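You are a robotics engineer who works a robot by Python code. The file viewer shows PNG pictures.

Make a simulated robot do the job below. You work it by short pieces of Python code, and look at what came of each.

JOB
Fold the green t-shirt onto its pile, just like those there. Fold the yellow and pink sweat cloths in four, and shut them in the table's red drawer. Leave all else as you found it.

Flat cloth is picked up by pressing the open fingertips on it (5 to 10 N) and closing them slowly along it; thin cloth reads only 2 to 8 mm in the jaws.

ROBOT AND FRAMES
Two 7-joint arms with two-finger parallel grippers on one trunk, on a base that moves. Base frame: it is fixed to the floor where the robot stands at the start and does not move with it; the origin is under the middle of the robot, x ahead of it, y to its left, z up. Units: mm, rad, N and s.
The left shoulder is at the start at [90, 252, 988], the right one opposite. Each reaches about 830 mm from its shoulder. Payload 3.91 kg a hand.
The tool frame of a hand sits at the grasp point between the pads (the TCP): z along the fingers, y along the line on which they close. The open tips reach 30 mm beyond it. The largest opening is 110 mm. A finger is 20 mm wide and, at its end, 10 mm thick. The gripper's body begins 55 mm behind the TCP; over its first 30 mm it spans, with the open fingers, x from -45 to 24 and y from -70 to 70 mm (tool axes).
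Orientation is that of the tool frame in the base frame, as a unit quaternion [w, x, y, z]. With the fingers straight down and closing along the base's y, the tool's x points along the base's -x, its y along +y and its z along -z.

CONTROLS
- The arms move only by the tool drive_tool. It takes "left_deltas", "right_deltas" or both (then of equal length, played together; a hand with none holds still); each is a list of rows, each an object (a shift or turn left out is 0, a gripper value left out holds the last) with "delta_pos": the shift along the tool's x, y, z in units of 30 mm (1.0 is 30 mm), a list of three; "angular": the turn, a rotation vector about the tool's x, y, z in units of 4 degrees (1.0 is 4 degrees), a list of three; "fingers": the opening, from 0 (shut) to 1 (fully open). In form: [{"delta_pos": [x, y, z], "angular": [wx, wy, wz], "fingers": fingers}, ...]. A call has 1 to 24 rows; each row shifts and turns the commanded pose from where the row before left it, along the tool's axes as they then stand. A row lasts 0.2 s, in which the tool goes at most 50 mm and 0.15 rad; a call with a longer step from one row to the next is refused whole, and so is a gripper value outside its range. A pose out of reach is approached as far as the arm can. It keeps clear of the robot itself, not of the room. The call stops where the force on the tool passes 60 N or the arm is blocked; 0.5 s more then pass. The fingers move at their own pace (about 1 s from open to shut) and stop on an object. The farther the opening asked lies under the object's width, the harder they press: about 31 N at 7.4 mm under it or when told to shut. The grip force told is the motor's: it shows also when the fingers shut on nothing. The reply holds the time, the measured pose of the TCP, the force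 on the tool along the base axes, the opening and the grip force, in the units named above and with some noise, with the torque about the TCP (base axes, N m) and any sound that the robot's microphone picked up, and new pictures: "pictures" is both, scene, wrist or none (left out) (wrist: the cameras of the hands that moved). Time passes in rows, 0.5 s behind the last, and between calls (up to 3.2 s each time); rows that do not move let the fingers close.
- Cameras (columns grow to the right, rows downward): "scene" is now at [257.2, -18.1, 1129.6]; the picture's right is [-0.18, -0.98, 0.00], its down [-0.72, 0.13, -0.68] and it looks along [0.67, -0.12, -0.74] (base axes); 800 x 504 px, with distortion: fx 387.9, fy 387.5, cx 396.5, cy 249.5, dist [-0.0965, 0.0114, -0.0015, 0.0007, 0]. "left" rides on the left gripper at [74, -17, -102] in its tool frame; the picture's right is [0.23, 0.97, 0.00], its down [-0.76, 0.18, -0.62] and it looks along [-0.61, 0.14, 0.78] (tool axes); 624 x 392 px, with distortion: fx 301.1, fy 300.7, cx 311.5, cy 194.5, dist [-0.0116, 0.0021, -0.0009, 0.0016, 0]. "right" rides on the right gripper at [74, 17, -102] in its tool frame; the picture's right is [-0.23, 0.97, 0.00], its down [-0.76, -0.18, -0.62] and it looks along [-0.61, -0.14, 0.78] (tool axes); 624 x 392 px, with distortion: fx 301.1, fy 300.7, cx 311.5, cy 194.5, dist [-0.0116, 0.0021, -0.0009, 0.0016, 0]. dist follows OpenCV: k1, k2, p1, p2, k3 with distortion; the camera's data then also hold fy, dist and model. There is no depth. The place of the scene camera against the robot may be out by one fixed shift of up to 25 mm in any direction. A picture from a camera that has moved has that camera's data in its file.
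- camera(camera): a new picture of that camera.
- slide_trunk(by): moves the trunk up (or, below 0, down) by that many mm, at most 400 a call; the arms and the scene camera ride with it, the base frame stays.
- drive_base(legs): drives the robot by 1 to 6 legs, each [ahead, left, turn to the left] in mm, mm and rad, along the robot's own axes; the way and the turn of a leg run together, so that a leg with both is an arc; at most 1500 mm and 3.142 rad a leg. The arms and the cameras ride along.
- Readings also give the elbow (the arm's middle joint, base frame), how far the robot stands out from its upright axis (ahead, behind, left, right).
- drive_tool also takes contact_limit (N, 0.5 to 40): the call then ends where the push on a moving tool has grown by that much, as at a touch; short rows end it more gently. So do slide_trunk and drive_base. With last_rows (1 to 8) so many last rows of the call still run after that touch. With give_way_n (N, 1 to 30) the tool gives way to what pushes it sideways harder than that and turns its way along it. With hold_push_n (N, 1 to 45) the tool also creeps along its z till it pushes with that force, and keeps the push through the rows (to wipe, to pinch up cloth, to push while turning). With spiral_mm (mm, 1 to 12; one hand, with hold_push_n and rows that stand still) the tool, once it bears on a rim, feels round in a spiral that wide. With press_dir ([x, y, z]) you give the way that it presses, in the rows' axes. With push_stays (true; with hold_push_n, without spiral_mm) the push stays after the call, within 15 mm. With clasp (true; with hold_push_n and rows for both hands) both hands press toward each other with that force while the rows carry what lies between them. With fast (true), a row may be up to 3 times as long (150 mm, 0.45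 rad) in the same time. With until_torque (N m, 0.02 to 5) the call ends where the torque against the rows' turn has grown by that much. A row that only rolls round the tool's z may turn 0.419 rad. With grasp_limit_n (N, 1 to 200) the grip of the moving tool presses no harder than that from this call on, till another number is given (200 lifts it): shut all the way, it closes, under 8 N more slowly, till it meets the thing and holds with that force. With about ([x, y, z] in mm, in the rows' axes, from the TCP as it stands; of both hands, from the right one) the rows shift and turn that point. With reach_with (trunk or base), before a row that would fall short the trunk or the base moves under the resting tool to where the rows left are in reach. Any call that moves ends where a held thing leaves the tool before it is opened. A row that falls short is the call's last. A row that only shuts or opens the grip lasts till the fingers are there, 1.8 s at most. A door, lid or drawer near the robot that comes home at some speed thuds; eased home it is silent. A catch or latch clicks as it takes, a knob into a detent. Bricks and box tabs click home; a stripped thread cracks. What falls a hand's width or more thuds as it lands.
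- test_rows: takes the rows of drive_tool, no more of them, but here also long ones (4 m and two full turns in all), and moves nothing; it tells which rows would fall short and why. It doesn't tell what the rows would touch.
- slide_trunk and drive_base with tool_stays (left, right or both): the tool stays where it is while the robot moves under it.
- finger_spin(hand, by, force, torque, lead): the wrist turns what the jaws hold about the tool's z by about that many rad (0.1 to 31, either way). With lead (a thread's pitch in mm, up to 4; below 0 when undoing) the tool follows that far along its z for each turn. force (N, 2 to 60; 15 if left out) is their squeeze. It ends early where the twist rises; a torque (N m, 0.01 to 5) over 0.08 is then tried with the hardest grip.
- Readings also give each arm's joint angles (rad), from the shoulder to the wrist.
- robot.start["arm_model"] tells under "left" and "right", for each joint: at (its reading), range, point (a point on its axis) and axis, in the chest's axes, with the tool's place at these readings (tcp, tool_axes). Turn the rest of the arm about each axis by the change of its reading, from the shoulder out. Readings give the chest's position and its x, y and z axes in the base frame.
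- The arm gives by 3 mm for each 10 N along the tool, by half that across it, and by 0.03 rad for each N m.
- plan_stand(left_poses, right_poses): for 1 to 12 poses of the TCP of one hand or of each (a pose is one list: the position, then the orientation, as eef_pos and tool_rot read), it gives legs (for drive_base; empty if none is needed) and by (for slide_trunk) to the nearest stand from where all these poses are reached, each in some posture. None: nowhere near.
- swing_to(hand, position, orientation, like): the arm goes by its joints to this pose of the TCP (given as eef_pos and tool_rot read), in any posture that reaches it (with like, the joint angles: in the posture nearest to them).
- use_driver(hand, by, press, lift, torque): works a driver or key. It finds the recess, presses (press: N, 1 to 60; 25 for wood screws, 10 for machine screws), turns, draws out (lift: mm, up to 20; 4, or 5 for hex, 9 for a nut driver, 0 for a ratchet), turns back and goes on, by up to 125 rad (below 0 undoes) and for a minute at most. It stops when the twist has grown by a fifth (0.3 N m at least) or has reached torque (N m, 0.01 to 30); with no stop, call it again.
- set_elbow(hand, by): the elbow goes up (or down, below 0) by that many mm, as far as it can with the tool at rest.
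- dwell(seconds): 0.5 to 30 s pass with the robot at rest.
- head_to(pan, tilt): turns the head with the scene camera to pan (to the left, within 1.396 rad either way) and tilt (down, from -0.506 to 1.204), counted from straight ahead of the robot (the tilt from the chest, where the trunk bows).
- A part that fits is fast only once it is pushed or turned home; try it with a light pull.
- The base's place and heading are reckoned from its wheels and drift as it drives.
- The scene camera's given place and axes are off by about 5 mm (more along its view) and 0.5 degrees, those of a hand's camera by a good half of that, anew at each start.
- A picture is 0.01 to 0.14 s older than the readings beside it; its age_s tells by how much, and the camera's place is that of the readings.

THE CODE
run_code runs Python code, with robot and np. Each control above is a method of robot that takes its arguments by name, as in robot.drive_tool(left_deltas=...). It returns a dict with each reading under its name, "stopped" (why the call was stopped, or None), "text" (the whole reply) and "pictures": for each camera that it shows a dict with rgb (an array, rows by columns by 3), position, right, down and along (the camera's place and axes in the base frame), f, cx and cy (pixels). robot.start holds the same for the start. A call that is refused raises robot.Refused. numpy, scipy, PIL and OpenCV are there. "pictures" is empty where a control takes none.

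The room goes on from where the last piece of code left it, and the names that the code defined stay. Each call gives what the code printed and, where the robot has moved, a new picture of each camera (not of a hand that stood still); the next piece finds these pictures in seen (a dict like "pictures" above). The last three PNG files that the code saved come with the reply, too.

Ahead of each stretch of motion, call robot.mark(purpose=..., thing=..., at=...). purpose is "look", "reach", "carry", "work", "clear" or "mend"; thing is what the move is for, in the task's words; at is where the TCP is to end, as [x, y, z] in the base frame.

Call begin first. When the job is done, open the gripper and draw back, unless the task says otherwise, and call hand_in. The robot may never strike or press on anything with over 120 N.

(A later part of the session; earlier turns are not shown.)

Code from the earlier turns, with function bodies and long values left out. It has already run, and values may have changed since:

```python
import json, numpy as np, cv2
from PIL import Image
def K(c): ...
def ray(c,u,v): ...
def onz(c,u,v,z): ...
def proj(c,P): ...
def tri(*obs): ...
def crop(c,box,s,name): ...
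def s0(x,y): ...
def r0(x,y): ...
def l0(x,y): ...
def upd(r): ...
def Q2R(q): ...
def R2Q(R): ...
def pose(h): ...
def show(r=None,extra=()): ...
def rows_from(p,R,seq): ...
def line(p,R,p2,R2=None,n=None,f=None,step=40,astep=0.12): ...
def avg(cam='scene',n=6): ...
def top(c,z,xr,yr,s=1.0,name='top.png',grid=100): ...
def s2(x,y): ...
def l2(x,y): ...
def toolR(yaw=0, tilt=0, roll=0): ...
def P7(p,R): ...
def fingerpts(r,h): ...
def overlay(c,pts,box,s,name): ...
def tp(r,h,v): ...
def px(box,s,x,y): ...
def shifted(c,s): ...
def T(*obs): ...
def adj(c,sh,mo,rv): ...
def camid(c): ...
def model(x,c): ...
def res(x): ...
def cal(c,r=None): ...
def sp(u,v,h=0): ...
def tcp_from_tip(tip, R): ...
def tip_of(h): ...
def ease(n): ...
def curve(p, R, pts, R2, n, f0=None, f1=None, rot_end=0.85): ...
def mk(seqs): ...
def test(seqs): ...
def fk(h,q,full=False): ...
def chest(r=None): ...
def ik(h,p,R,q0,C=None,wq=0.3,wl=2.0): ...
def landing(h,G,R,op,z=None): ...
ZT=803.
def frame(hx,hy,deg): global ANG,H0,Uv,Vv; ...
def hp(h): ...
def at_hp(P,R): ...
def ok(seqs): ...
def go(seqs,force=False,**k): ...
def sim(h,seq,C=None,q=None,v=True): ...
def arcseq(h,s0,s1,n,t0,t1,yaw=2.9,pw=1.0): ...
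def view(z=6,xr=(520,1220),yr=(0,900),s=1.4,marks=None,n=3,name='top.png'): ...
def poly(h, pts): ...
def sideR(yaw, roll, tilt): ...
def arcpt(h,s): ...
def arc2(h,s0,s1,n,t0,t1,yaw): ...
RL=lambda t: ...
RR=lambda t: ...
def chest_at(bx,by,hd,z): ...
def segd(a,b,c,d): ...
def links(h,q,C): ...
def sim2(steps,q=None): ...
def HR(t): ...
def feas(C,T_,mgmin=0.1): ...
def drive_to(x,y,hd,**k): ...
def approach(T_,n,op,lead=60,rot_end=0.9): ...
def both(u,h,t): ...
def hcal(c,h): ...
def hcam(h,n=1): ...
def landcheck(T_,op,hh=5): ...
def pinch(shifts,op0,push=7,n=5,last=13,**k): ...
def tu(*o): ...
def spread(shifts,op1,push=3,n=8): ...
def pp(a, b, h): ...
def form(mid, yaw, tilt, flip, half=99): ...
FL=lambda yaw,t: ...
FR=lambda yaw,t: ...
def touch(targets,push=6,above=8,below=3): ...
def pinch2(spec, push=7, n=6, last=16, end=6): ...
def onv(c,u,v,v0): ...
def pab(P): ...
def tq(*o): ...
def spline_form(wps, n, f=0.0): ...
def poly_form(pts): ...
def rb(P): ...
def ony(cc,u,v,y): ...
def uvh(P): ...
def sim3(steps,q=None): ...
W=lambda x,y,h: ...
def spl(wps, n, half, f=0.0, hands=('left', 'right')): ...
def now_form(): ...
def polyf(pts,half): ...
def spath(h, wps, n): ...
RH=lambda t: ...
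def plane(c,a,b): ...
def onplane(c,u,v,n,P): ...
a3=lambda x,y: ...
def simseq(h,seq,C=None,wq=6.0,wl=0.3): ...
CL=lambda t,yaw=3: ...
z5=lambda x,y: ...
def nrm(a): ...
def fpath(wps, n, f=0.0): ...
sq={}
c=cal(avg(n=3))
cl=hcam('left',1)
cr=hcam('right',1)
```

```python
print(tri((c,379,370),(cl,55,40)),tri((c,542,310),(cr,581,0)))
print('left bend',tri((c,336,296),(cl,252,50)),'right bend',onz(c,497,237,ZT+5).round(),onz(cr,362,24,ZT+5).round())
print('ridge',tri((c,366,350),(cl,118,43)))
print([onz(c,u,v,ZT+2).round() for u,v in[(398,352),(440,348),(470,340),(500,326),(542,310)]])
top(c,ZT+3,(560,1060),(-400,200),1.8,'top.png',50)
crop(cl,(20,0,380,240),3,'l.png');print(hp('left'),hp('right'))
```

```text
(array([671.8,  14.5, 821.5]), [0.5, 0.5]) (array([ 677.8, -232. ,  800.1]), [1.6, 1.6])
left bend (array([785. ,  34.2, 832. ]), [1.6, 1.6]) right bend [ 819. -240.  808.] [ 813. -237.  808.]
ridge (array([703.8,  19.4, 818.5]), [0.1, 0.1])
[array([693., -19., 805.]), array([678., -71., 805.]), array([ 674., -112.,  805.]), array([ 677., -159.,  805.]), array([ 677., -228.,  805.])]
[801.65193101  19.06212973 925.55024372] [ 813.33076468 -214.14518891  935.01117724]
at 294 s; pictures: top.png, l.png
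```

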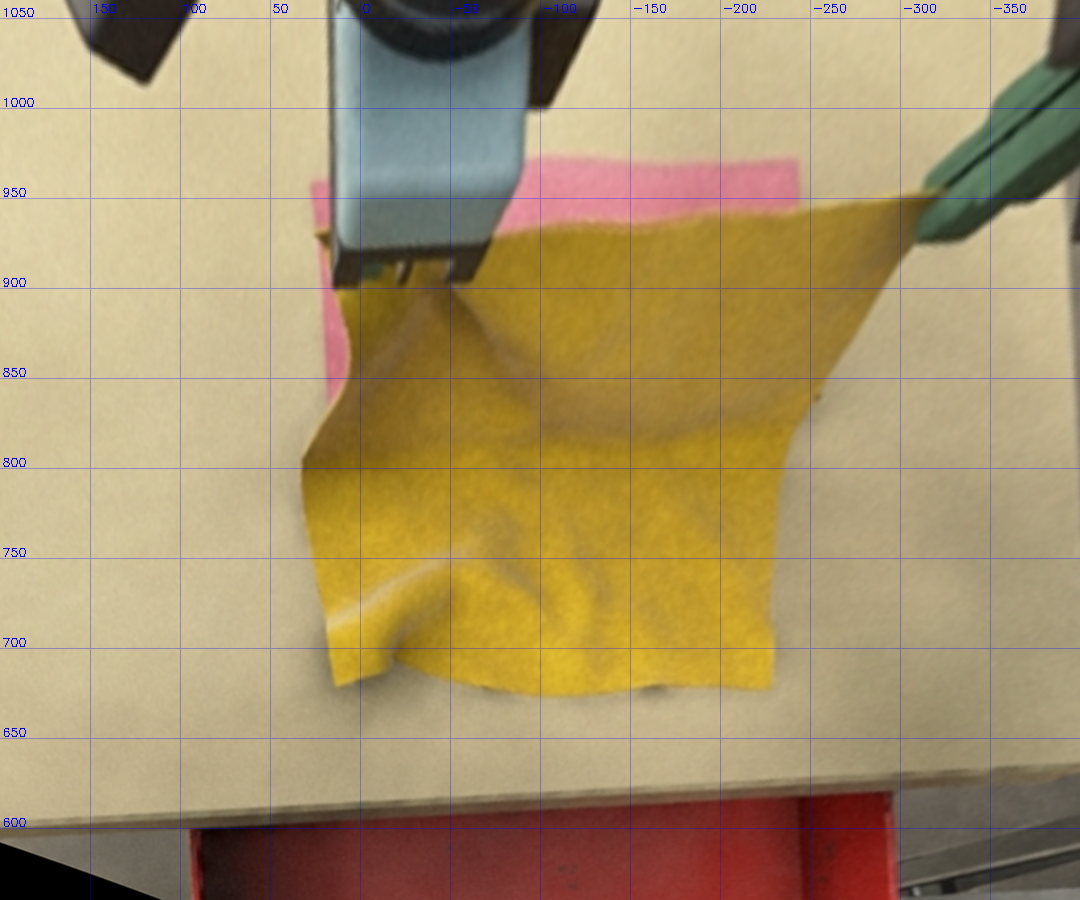

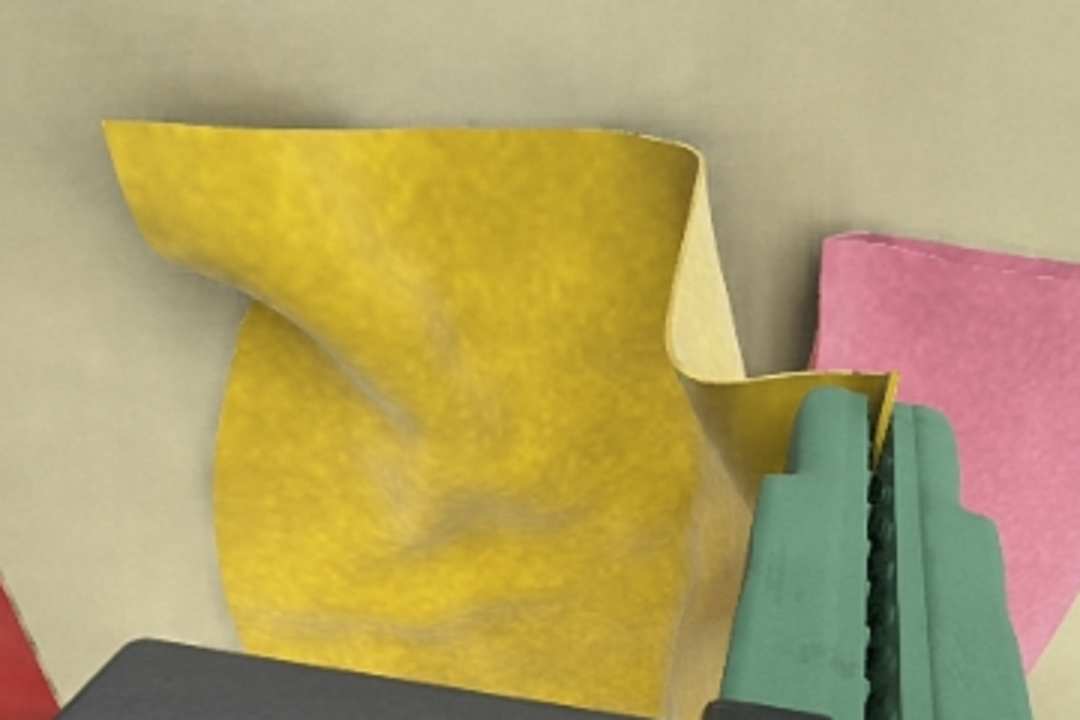

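```python
robot.mark(purpose='work',thing='yellow sweat cloth',at=[665,-222,840])
sq={}
for h,dx,dz,dze in(('left',5,-8,6),('right',0,0,0)):
    sq[h]=spath(h,[(*form(W(x,y,hh),yw,t,1,hf)[h],0) for x,y,hh,yw,t,hf in[(770+dx,-100,110+dz,182,-24,116.5),(725+dx,-102,68+dz/2,181,-34,117),(685+dx,-104,16+dze,180,-43,117.5)]],11)
r=go(sq,pictures='none')
show();print(hp('left'),hp('right'))
c=cal(avg(n=3));cl=hcam('left',1);cr=hcam('right',1)
crop(c,(320,160,640,440),3,'s.png')
ims=[np.array(Image.fromarray(x['rgb']).crop((100,0,540,260)).resize((1100,650),Image.BICUBIC)) for x in(cl,cr)]
Image.fromarray(np.vstack(ims)).save('a.png')
```

```text
t 296.2 stopped: None
left [668.6, 12.7, 847.8] [0.258, 0.659, 0.658, 0.257] F [-0.2, 0.0, 0.5] open 2.2 grip 31.2 elb [668.0, 254.9, 1129.0] q [2.128, -0.161, -2.035, 1.895, 0.88, -1.576, 0.742]
right [663.7, -221.3, 841.4] [0.261, -0.657, 0.658, -0.258] F [-1.7, -0.1, -2.7] open 1.7 grip 31.1 elb [344.1, -455.1, 1047.0] q [1.192, 1.33, -1.199, 2.407, 0.372, -1.04, -0.335]
base [256.3, 125.0, -0.106] chest [309.7, 120.1, 1130.6] [0.8769, -0.0937, -0.4714] trunk [-388.0, 126.0] out [460.0, 300.0, 320.0, 640.0]
[688.95050977  12.64503219 825.75791002] [ 684.18902329 -221.1971478   819.48677692]
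at 296 s; pictures: scene, right, left, s.png, a.png
```

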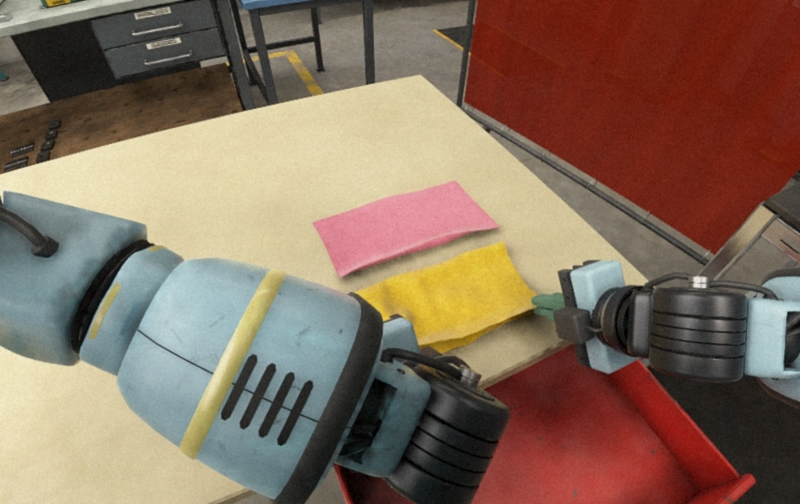

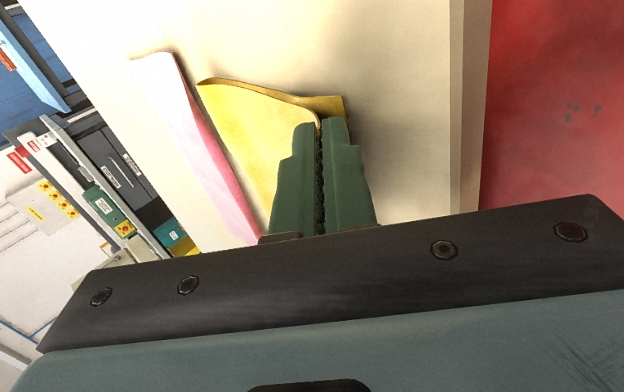

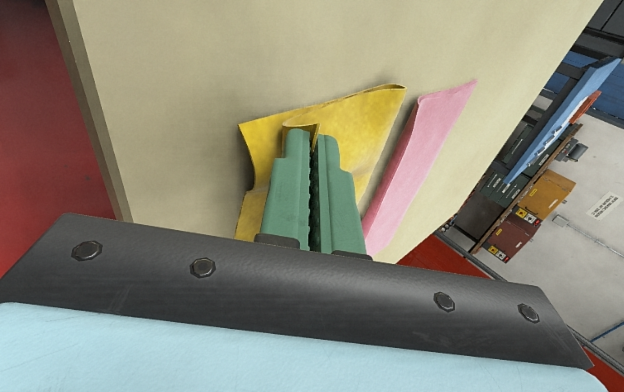

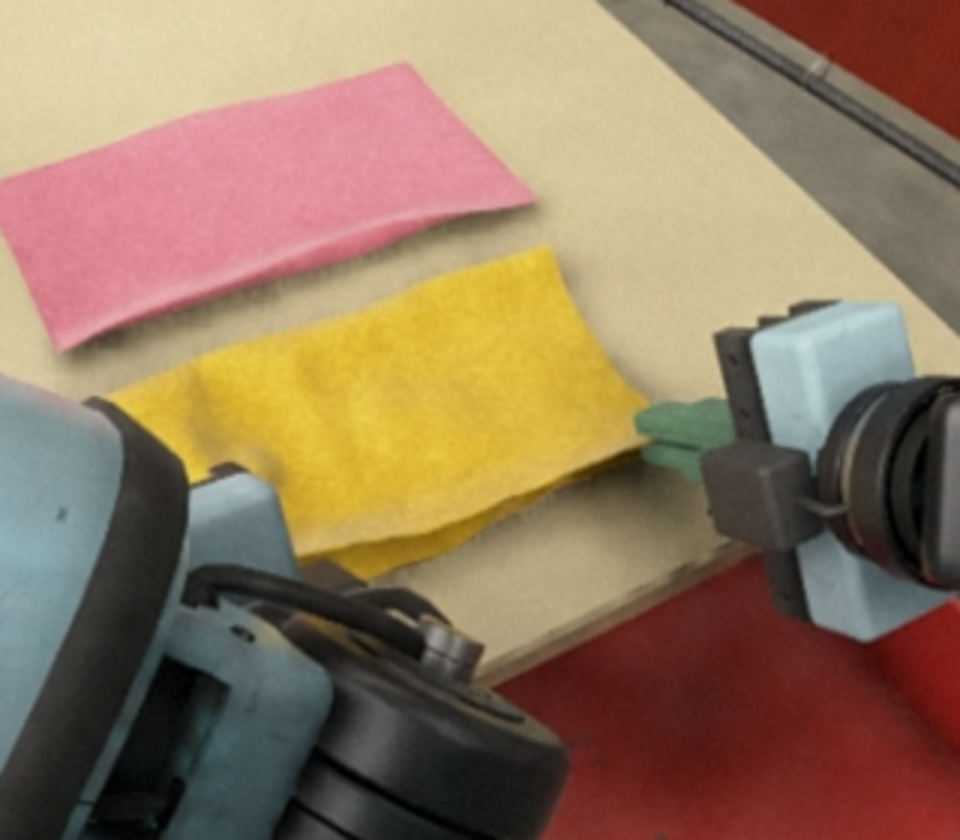

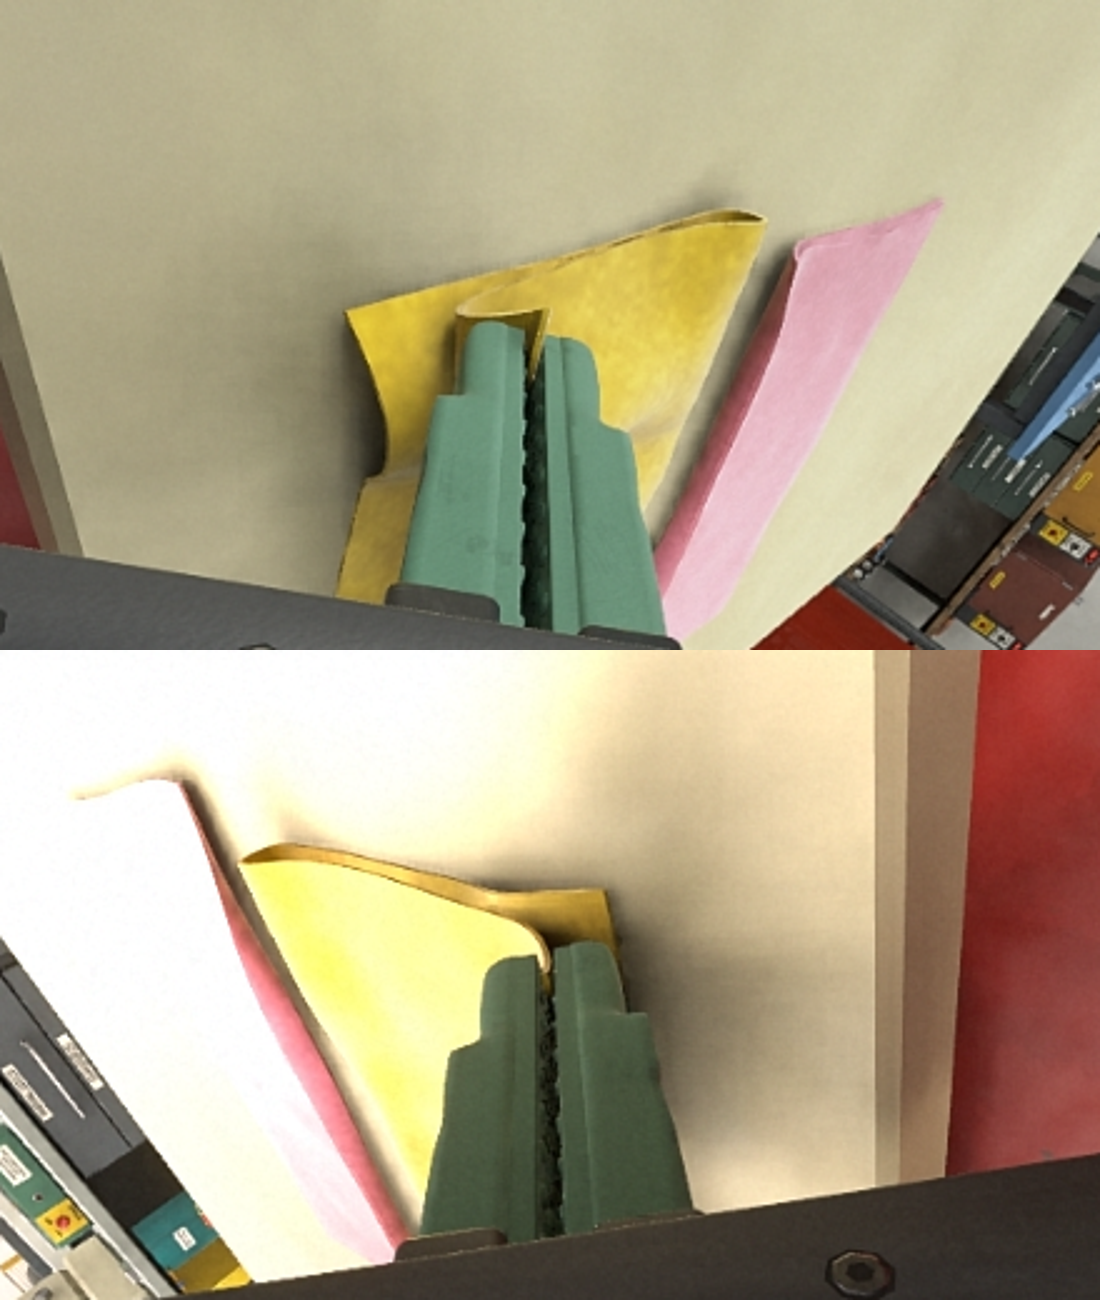

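```python
robot.mark(purpose='clear',thing='yellow sweat cloth',at=[625,-221,890])
sq={}
for h,d in(('left',[-17,2,4]),('right',[-4,0,-2])):
    P=hp(h)+d;R=pose(h)[1];z=R.apply([0,0,1]);y=R.apply([0,1,0]);y=y*np.sign(y[2])
    sq[h]=poly(h,[(P,R,0,3)])
p0={h:sq[h][-1] for h in sq}
r=go(sq,pictures='none')
cl=hcam('left',1);crop(cl,(200,40,440,200),4,'l.png');print(hp('left'),hp('right'))
```

```text
[671.70995419  14.89015294 829.62074063] [ 680.36011997 -221.15756666  818.06000903]
at 297 s; pictures: scene, right, left, l.png
```

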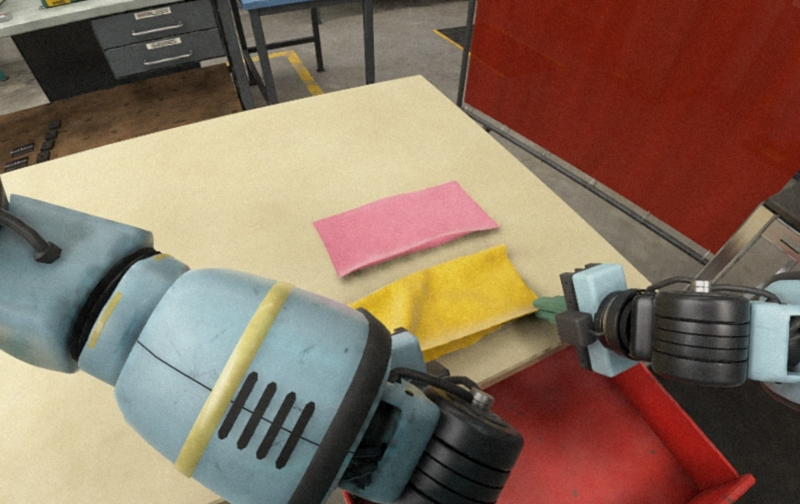

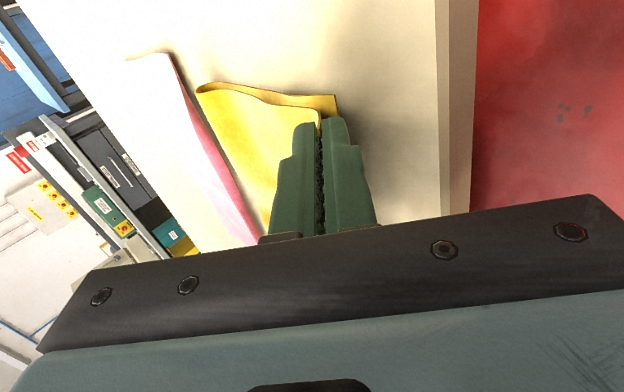

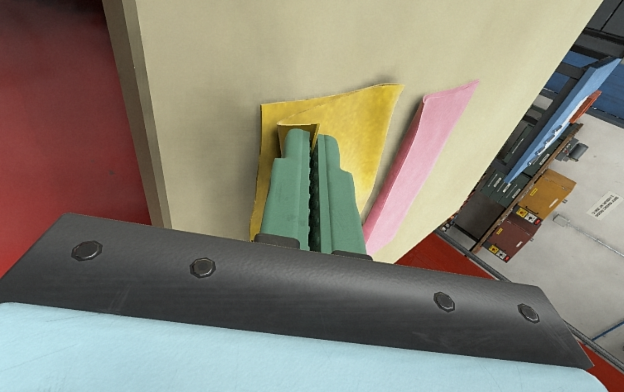

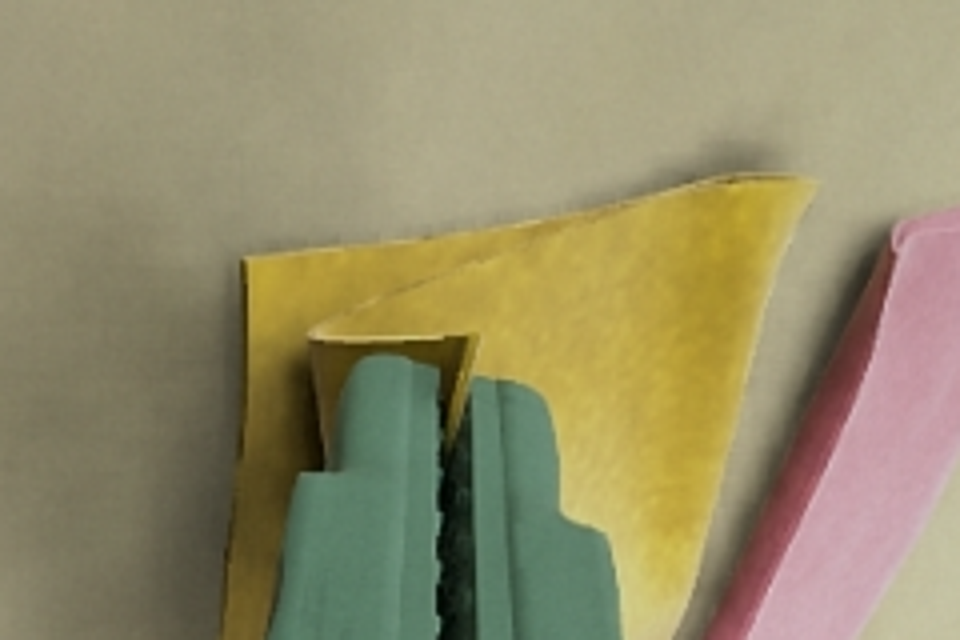

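```python
print(onz(cl,261,104,ZT+2).round(),onz(cl,404,85,ZT+8).round())
sq={}
for h,d in(('left',[0,6,-3]),('right',[0,0,0])):
    P=hp(h)+d;R=pose(h)[1];z=R.apply([0,0,1]);y=R.apply([0,1,0]);y=y*np.sign(y[2])
    sq[h]=poly(h,[(P+y*9,R,22/110,3),(P+y*9-z*18,R,26/110,2),(P+y*14-z*45+[0,0,22],R,30/110,3)])
r=go(sq,pictures='none')
show()
c=cal(avg(n=3));cl=hcam('left',1);cr=hcam('right',1)
crop(c,(320,160,640,440),3,'s.png')
ims=[np.array(Image.fromarray(x['rgb']).crop((100,0,540,260)).resize((1100,650),Image.BICUBIC)) for x in(cl,cr)]
Image.fromarray(np.vstack(ims)).save('a.png')
```

```text
[660.  30. 805.] [779.  34. 811.]
NOT OK: right hand would fall short: row 7, 8 (row 7: joint 4 at its end (1 is at the shoulder); short by 6.0 mm and 0.0 rad; the last pose is in reach with the trunk moved by 50.0 mm; with reach_with the robot looks for a place from which the rows are in reach)
Traceback (most recent call last):
  File "code112", line 6, in <module>
    r=go(sq,pictures='none')
  File "code21", line 7, in go
    if not force and not ok(seqs): raise RuntimeError('rows fall short')
                                   ^^^^^^^^^^^^^^^^^^^^^^^^^^^^^^^^^^^^^
RuntimeError: rows fall short
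at 297 s; pictures: scene
```

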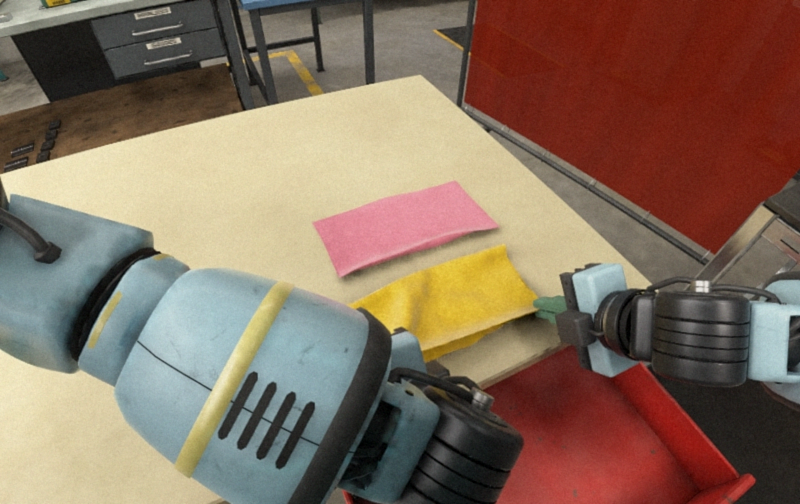

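```python
sq={}
for h,d in(('left',[0,4,-3]),('right',[0,0,0])):
    P=hp(h)+d;R=pose(h)[1];z=R.apply([0,0,1]);y=R.apply([0,1,0]);y=y*np.sign(y[2])
    Rt=lambda t:form(P,180,t,1)[h][1]
    sq[h]=poly(h,[(P+y*9,R,22/110,3),(P+y*9-z*18,Rt(-39),26/110,2),(P+y*9-z*32+[0,0,35],Rt(-24),30/110,3)])
r=go(sq,pictures='none')
show()
c=cal(avg(n=3));cl=hcam('left',1);cr=hcam('right',1)
crop(c,(320,160,640,440),3,'s.png')
ims=[np.array(Image.fromarray(x['rgb']).crop((100,0,540,260)).resize((1100,650),Image.BICUBIC)) for x in(cl,cr)]
Image.fromarray(np.vstack(ims)).save('a.png')
```

```text
t 299.6 stopped: None
left [644.6, 18.8, 918.6] [0.15, 0.69, 0.693, 0.145] F [-0.2, -0.1, 0.4] open 30.2 grip 0.2 elb [679.0, 300.2, 1157.1] q [2.175, -0.012, -1.758, 1.946, 1.237, -1.553, 0.527]
right [653.2, -220.8, 910.5] [0.145, -0.691, 0.692, -0.15] F [-1.3, 0.0, -1.4] open 30.2 grip 0.1 elb [375.1, -453.0, 1071.0] q [1.492, 1.281, -1.103, 2.389, 1.058, -1.396, -0.59]
base [256.3, 125.0, -0.106] chest [309.2, 120.1, 1133.1] [0.8787, -0.0939, -0.4681] trunk [-388.0, 126.0] out [460.0, 300.0, 310.0, 630.0]
at 300 s; pictures: scene, right, left, s.png, a.png
```

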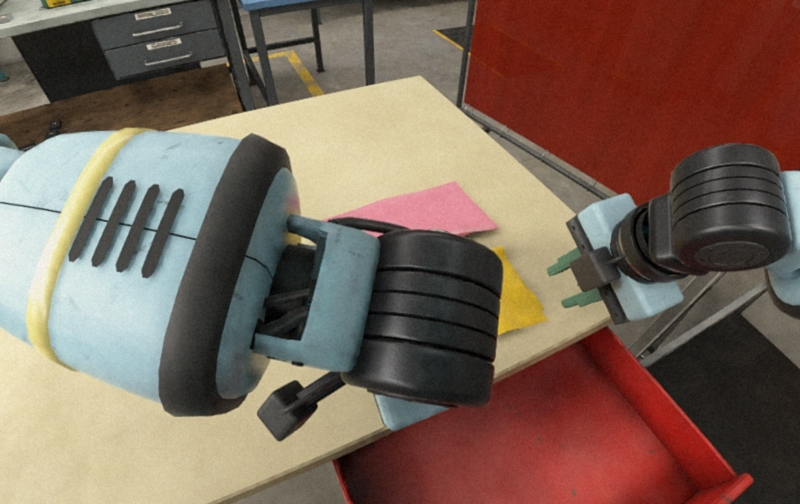

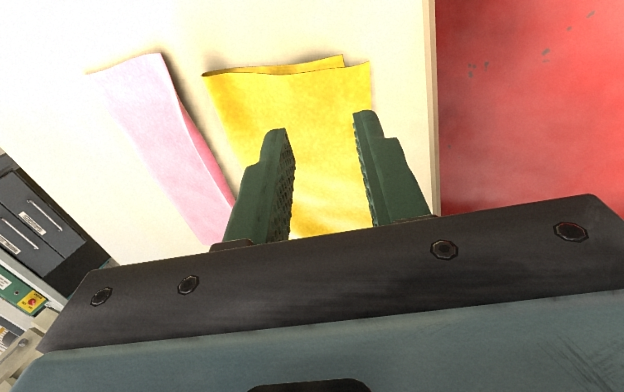

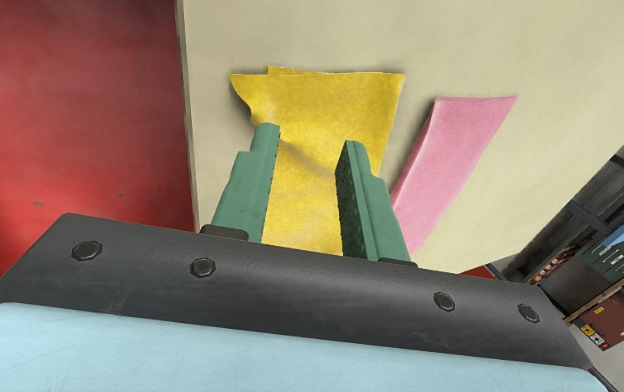

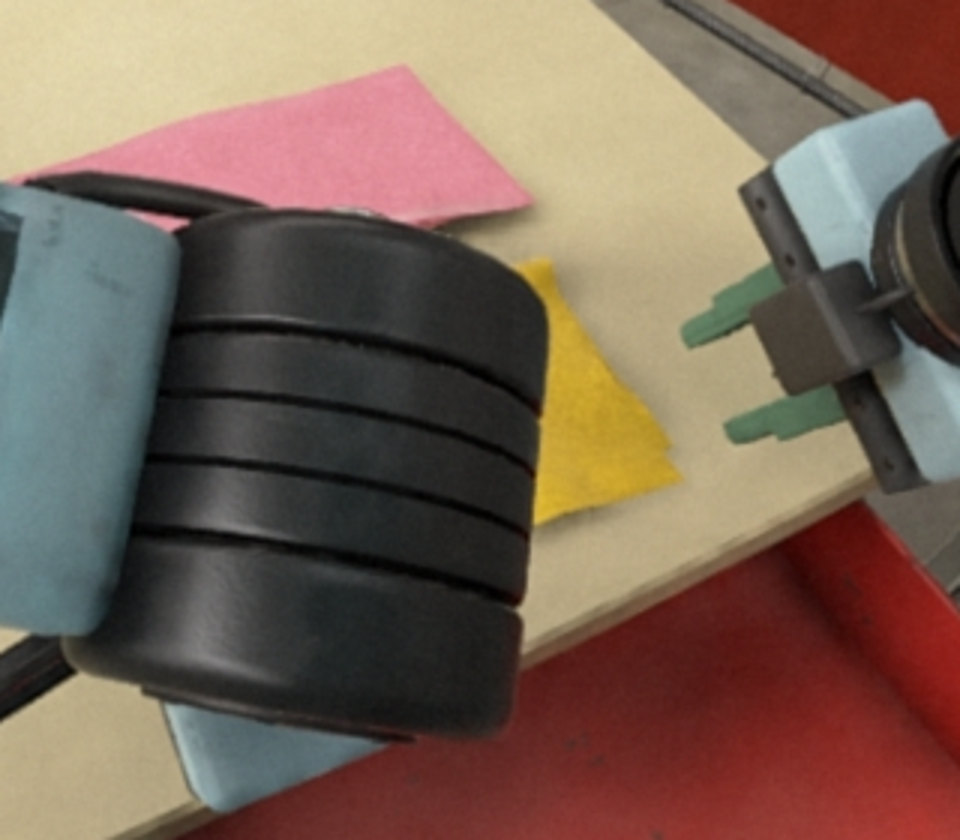

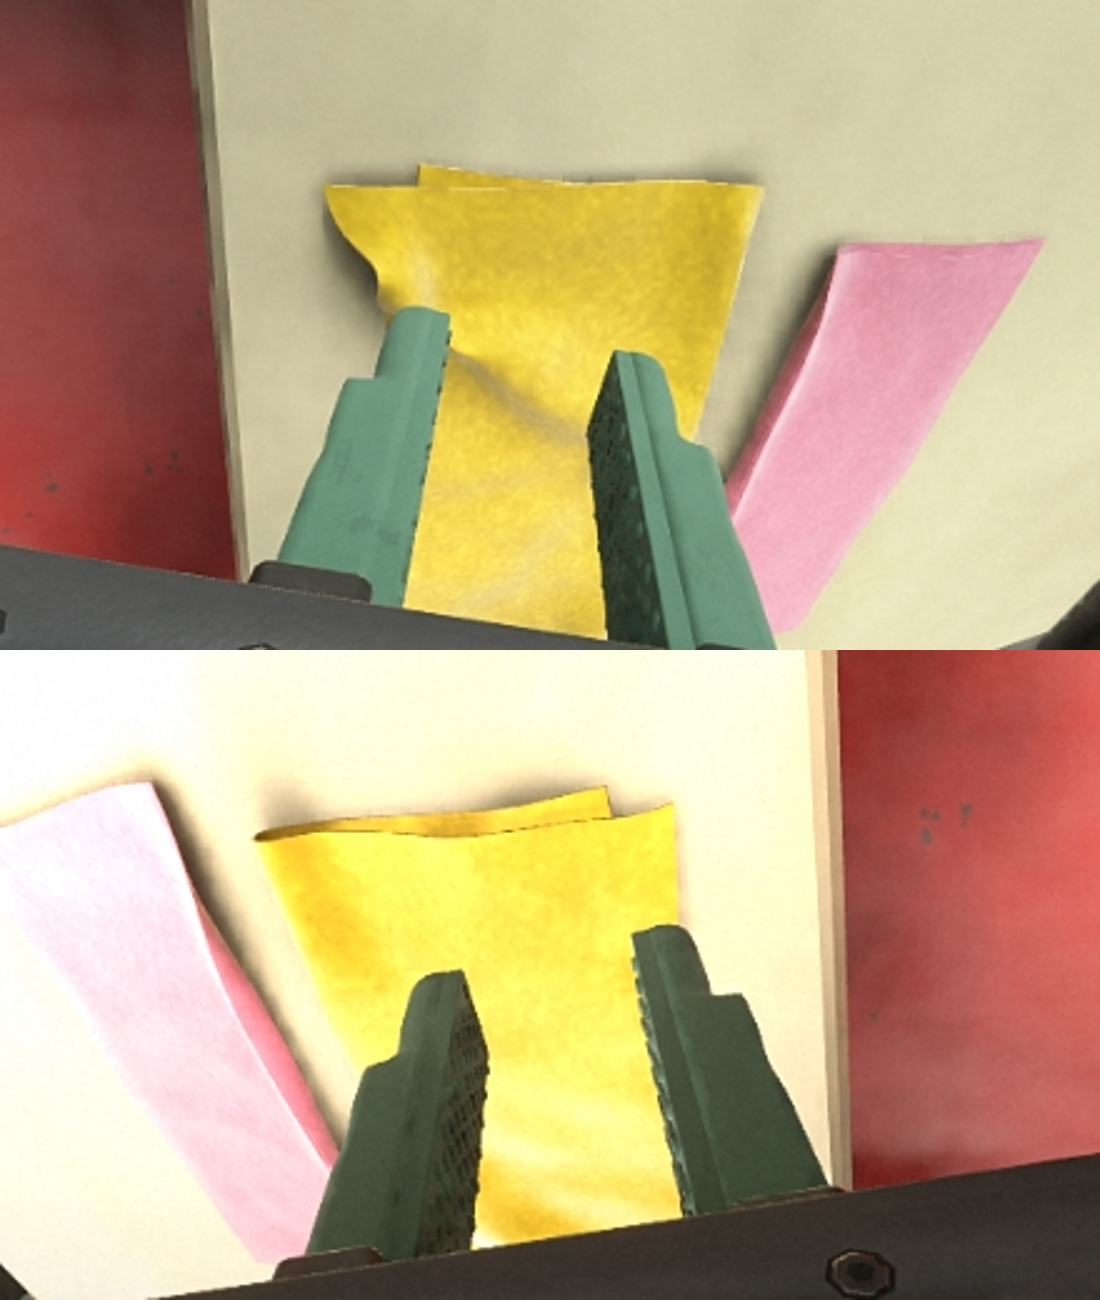

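```python
f_=lambda u,v:(100+u/2.5,v/2.5)
print('left top corner',[onz(cl,*f_(325,185),ZT+hh).round() for hh in(3,10,18)],'lower',onz(cl,*f_(421,165),ZT+2).round(),'fold',onz(cl,*f_(765,187),ZT+8).round())
print('right top corner',onz(cr,*f_(673,802-650),ZT+3).round(),'lower',onz(cr,*f_(606,787-650),ZT+2).round(),'fold',onz(cr,*f_(254,836-650),ZT+8).round())
top(cl,ZT+4,(600,1000),(-300,100),2,'l.png',50);top(cr,ZT+4,(600,1000),(-300,100),2,'r.png',50)
```

```text
left top corner [array([637.,  22., 806.]), array([636.,  25., 813.]), array([634.,  27., 821.])] lower [663.  29. 805.] fold [779.  36. 811.]
right top corner [ 663. -233.  806.] lower [ 680. -238.  805.] fold [ 803. -239.  811.]
at 300 s; pictures: l.png, r.png
```

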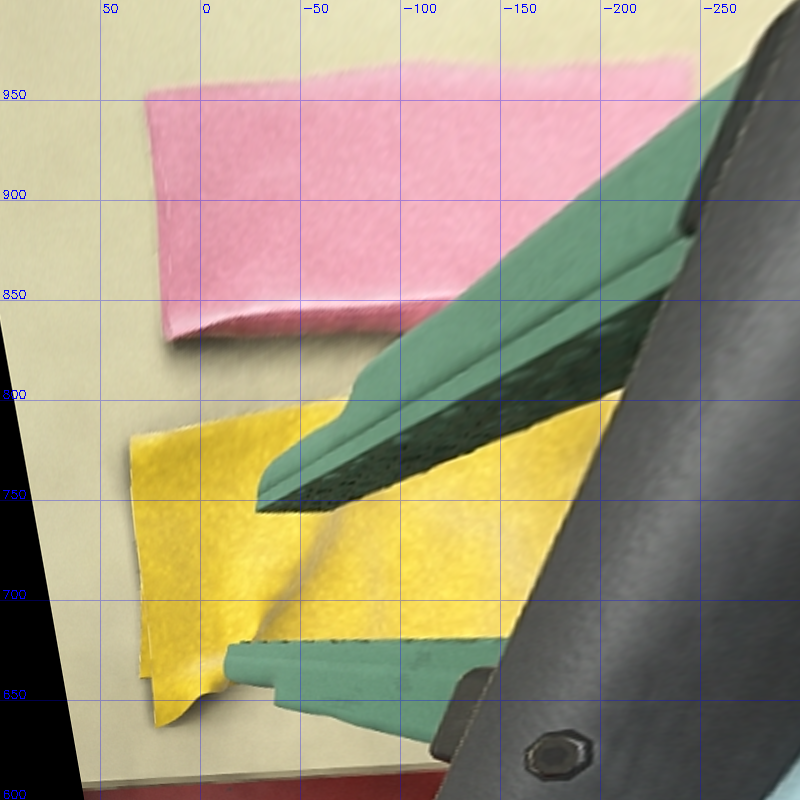

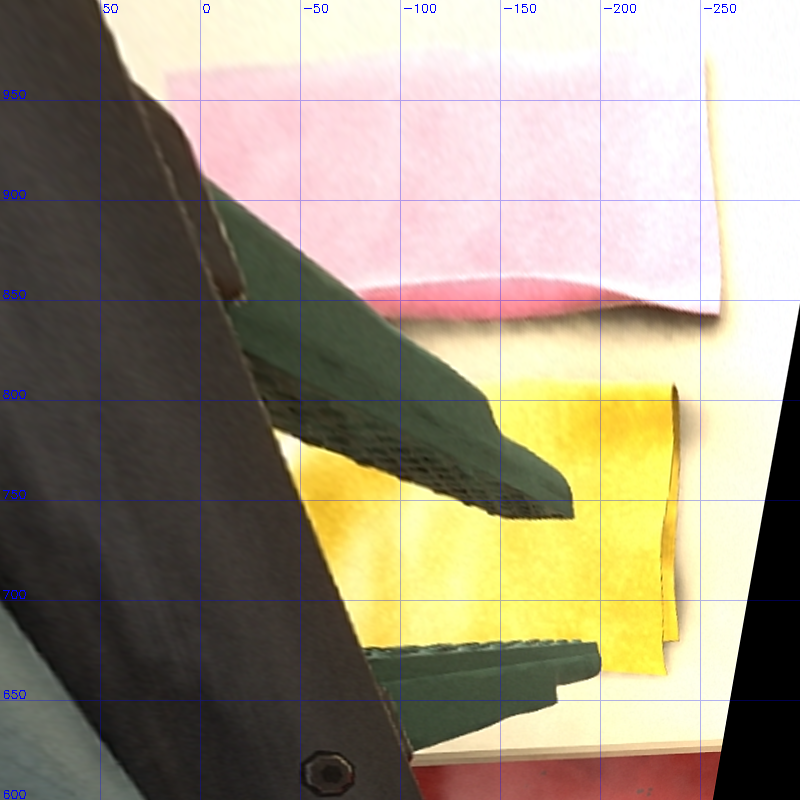

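```python
GL=W(642,12,0);GR=W(663,-221,0)
TP={'left':(GL,form(GL,184,-5,1)['left'][1]),'right':(GR,form(GR,182,-5,1)['right'][1])}
robot.mark(purpose='mend',thing='yellow sweat cloth',at=at_hp(*TP['right']).round().tolist())
sq={h:spath(h,[(P+[0,0,34],R,32/110)],5) for h,(P,R) in TP.items()}
r=go(sq,pictures='none');show()
landcheck(TP,32,2)
```

```text
t 301.2 stopped: None
left [638.8, 12.7, 867.2] [0.029, 0.683, 0.729, 0.035] F [-0.3, 0.0, 0.4] open 30.2 grip 0.0 elb [682.0, 309.0, 1106.0] q [2.021, 0.016, -1.737, 1.768, 1.417, -1.454, 0.375]
right [659.8, -221.3, 866.5] [-0.033, 0.72, -0.693, 0.028] F [-0.3, 0.0, -0.2] open 30.2 grip 0.1 elb [419.1, -435.3, 1045.9] q [1.51, 1.122, -1.148, 2.136, 1.276, -1.562, -0.757]
base [256.3, 125.0, -0.106] chest [309.2, 120.3, 1132.9] [0.8785, -0.094, -0.4683] trunk [-388.0, 126.0] out [480.0, 300.0, 310.0, 610.0]
at 301 s; pictures: scene, right, left, a.png
```

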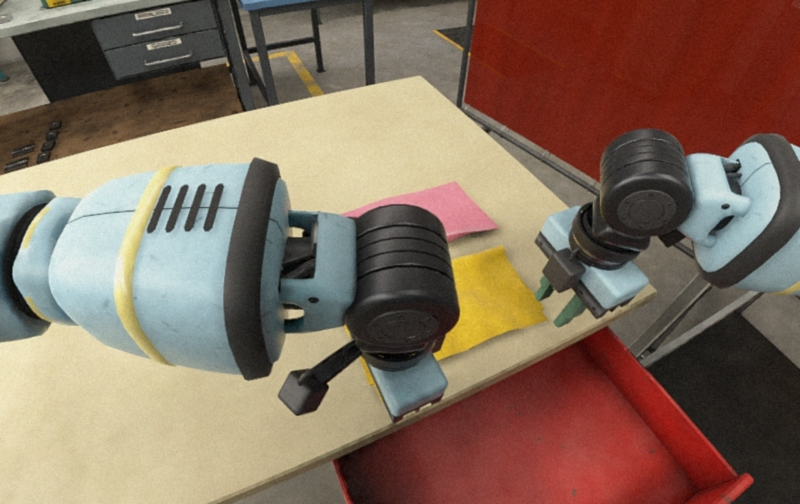

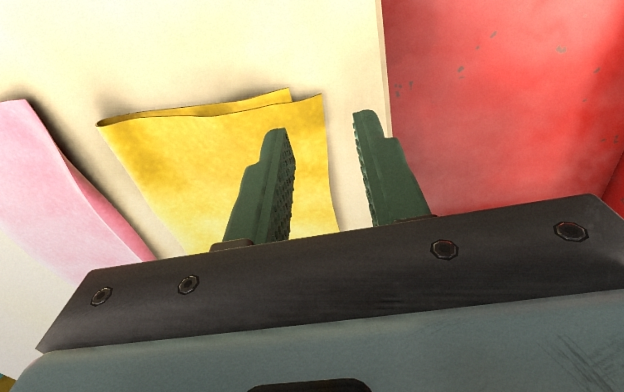

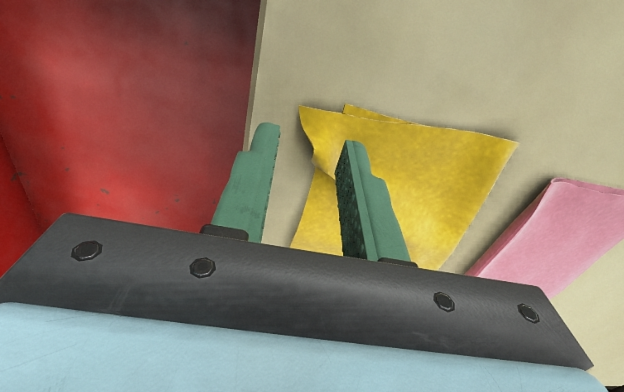

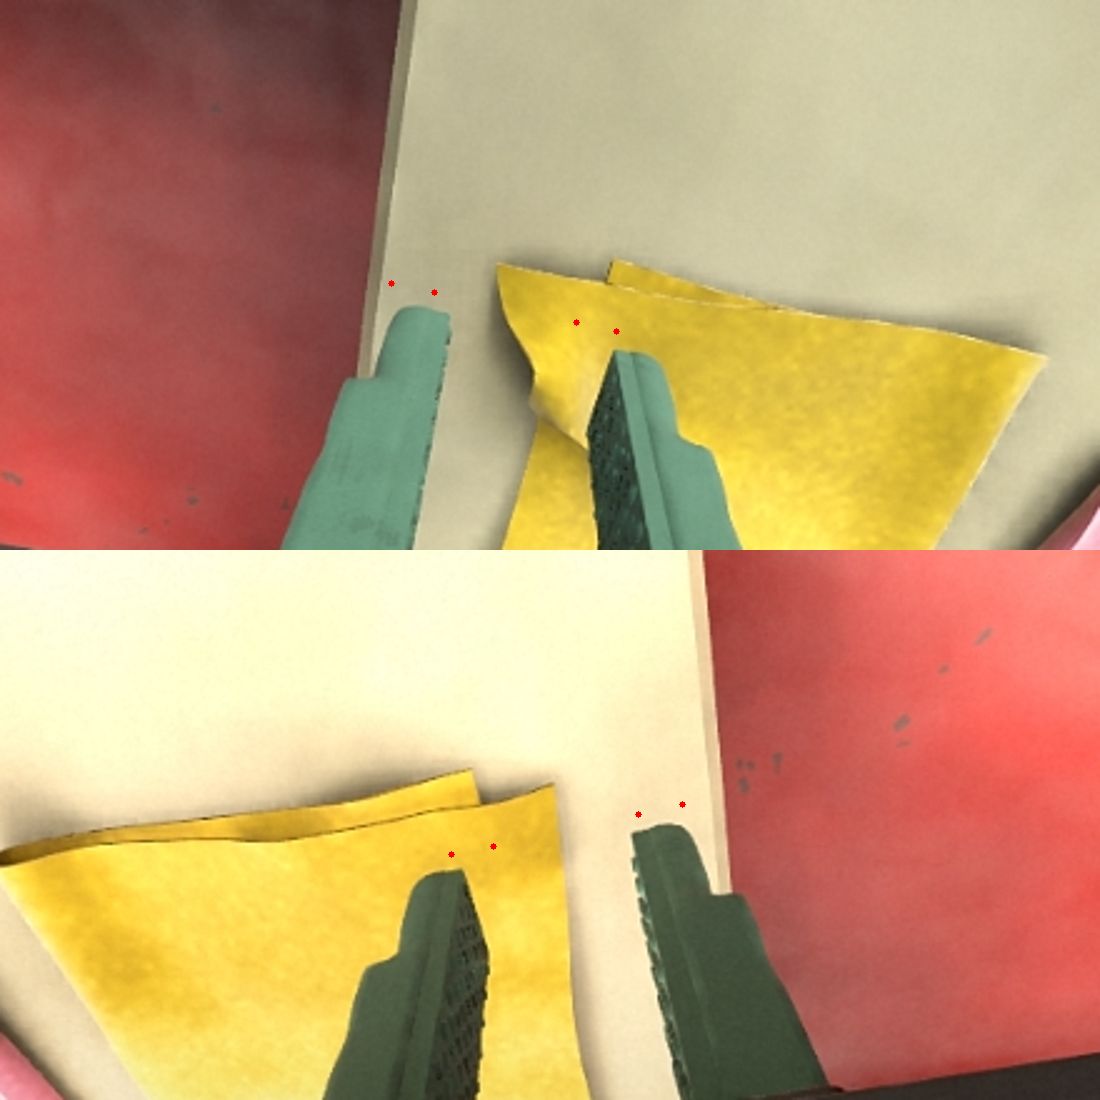

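```python
TP['left']=(GL+[2,1,0],TP['left'][1])
r=touch(TP,push=5,above=9,below=3)
r=pinch2({'left':(nrm(4),form(GL,184,-2,1)['left'][1]),'right':(nrm(2),form(GR,182,-2,1)['right'][1])},push=5,n=4,last=13,end=4)
show();print(hp('left'),hp('right'))
ims=[np.array(Image.fromarray(avg(h,2)['rgb']).crop((160,40,480,220)).resize((1120,630),Image.BICUBIC)) for h in('left','right')]
Image.fromarray(np.vstack(ims)).save('a.png')
```

```text
{'left': (array([644.1,  13.5,   0.5]), [0.7, 0.4, 4.9]), 'right': (array([ 662.5, -220.7,    1.2]), [-0.1, -0.3, 4.1])}
t 306.4 stopped: None
left [656.2, 13.6, 833.4] [0.012, 0.684, 0.729, 0.015] F [-1.4, 0.0, 5.3] open 1.7 grip 30.9 elb [681.1, 314.0, 1081.0] q [1.948, 0.028, -1.759, 1.67, 1.403, -1.407, 0.271]
right [675.6, -219.8, 834.5] [-0.017, 0.72, -0.694, 0.013] F [-1.3, -0.1, 4.8] open 0.0 grip 24.2 elb [435.0, -423.1, 1028.9] q [1.477, 1.049, -1.175, 2.021, 1.244, -1.552, -0.801]
base [256.3, 125.0, -0.106] chest [308.8, 120.7, 1132.9] [0.8787, -0.0941, -0.4679] trunk [-388.0, 127.0] out [500.0, 300.0, 310.0, 600.0]
[657.34086105  13.76367467 803.4221474 ] [ 676.86885319 -219.60701533  804.52746643]
at 306 s; pictures: scene, right, left, a.png
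```

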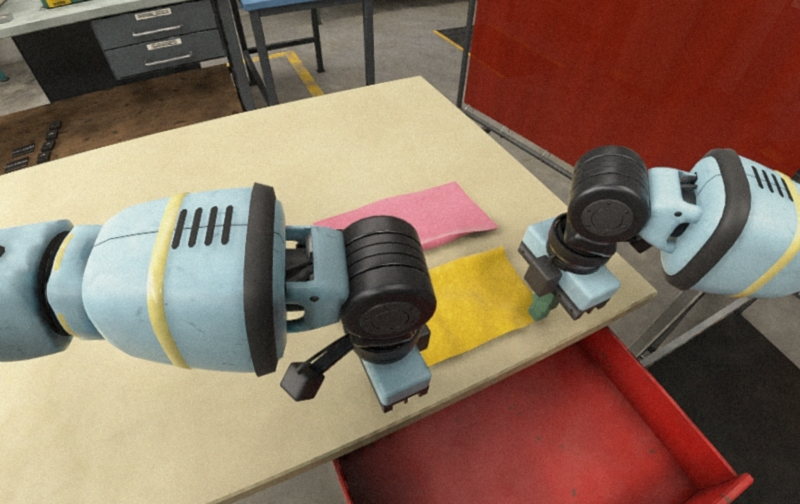

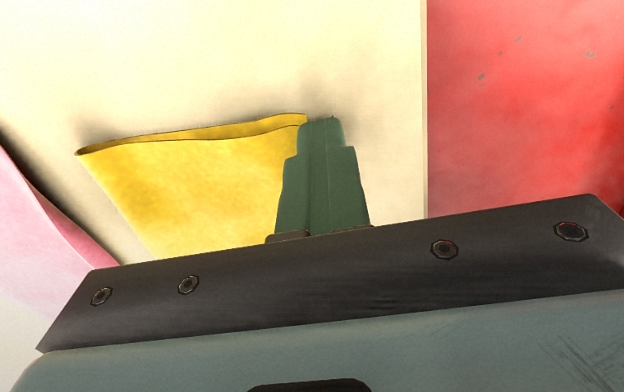

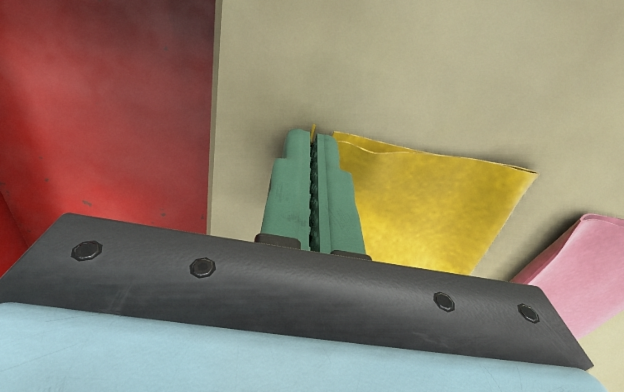

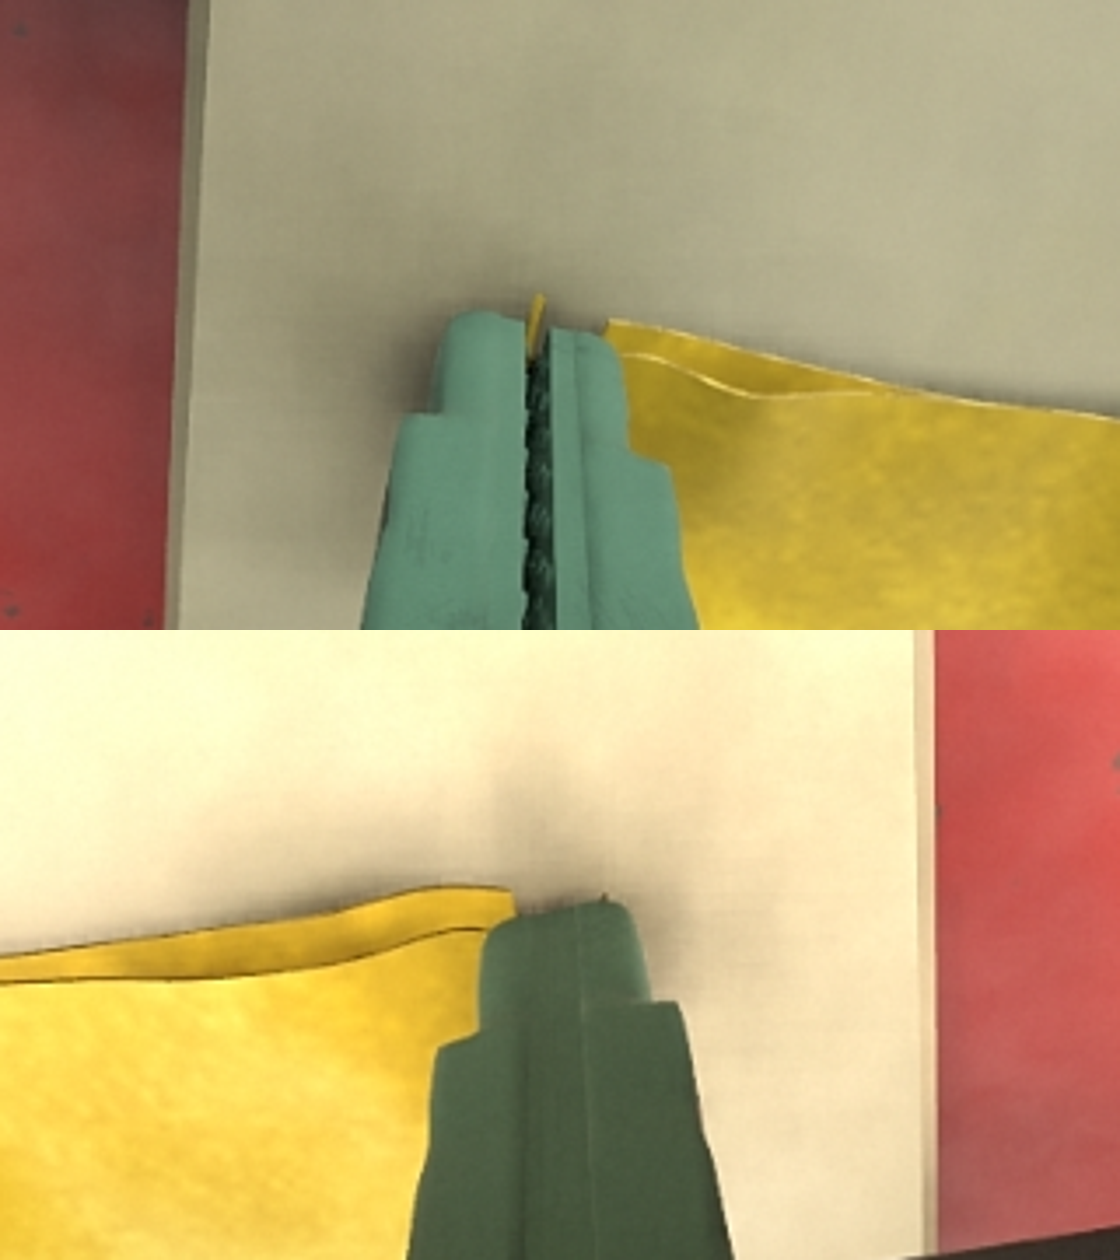

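```python
GR=W(668,-219,0);RR=form(GR,182,-8,1)['right'][1]
robot.mark(purpose='mend',thing='yellow sweat cloth',at=at_hp(GR,RR).round().tolist())
P=hp('right');R=pose('right')[1]
r=go({'right':poly('right',[(P+[0,0,14],R,0,2),(GR+[0,0,18],RR,38/110,3)])},pictures='none')
landcheck({'right':(GR,RR)},38,2);show()
```

```text
t 307.9 stopped: None
left [656.4, 13.5, 833.3] [0.012, 0.684, 0.729, 0.015] F [-1.9, 0.3, 5.7] open 1.7 grip 31.1 elb [681.1, 314.0, 1081.0] q [1.948, 0.028, -1.759, 1.67, 1.403, -1.407, 0.271]
right [663.2, -219.3, 849.3] [-0.047, 0.718, -0.693, 0.05] F [-0.2, 0.0, -0.2] open 38.4 grip 0.1 elb [416.0, -433.9, 1038.1] q [1.459, 1.121, -1.154, 2.147, 1.185, -1.508, -0.742]
base [256.3, 125.0, -0.106] chest [309.1, 120.5, 1132.9] [0.8786, -0.094, -0.4682] trunk [-388.0, 127.0] out [480.0, 300.0, 310.0, 610.0]
at 308 s; pictures: scene, right, a.png
```

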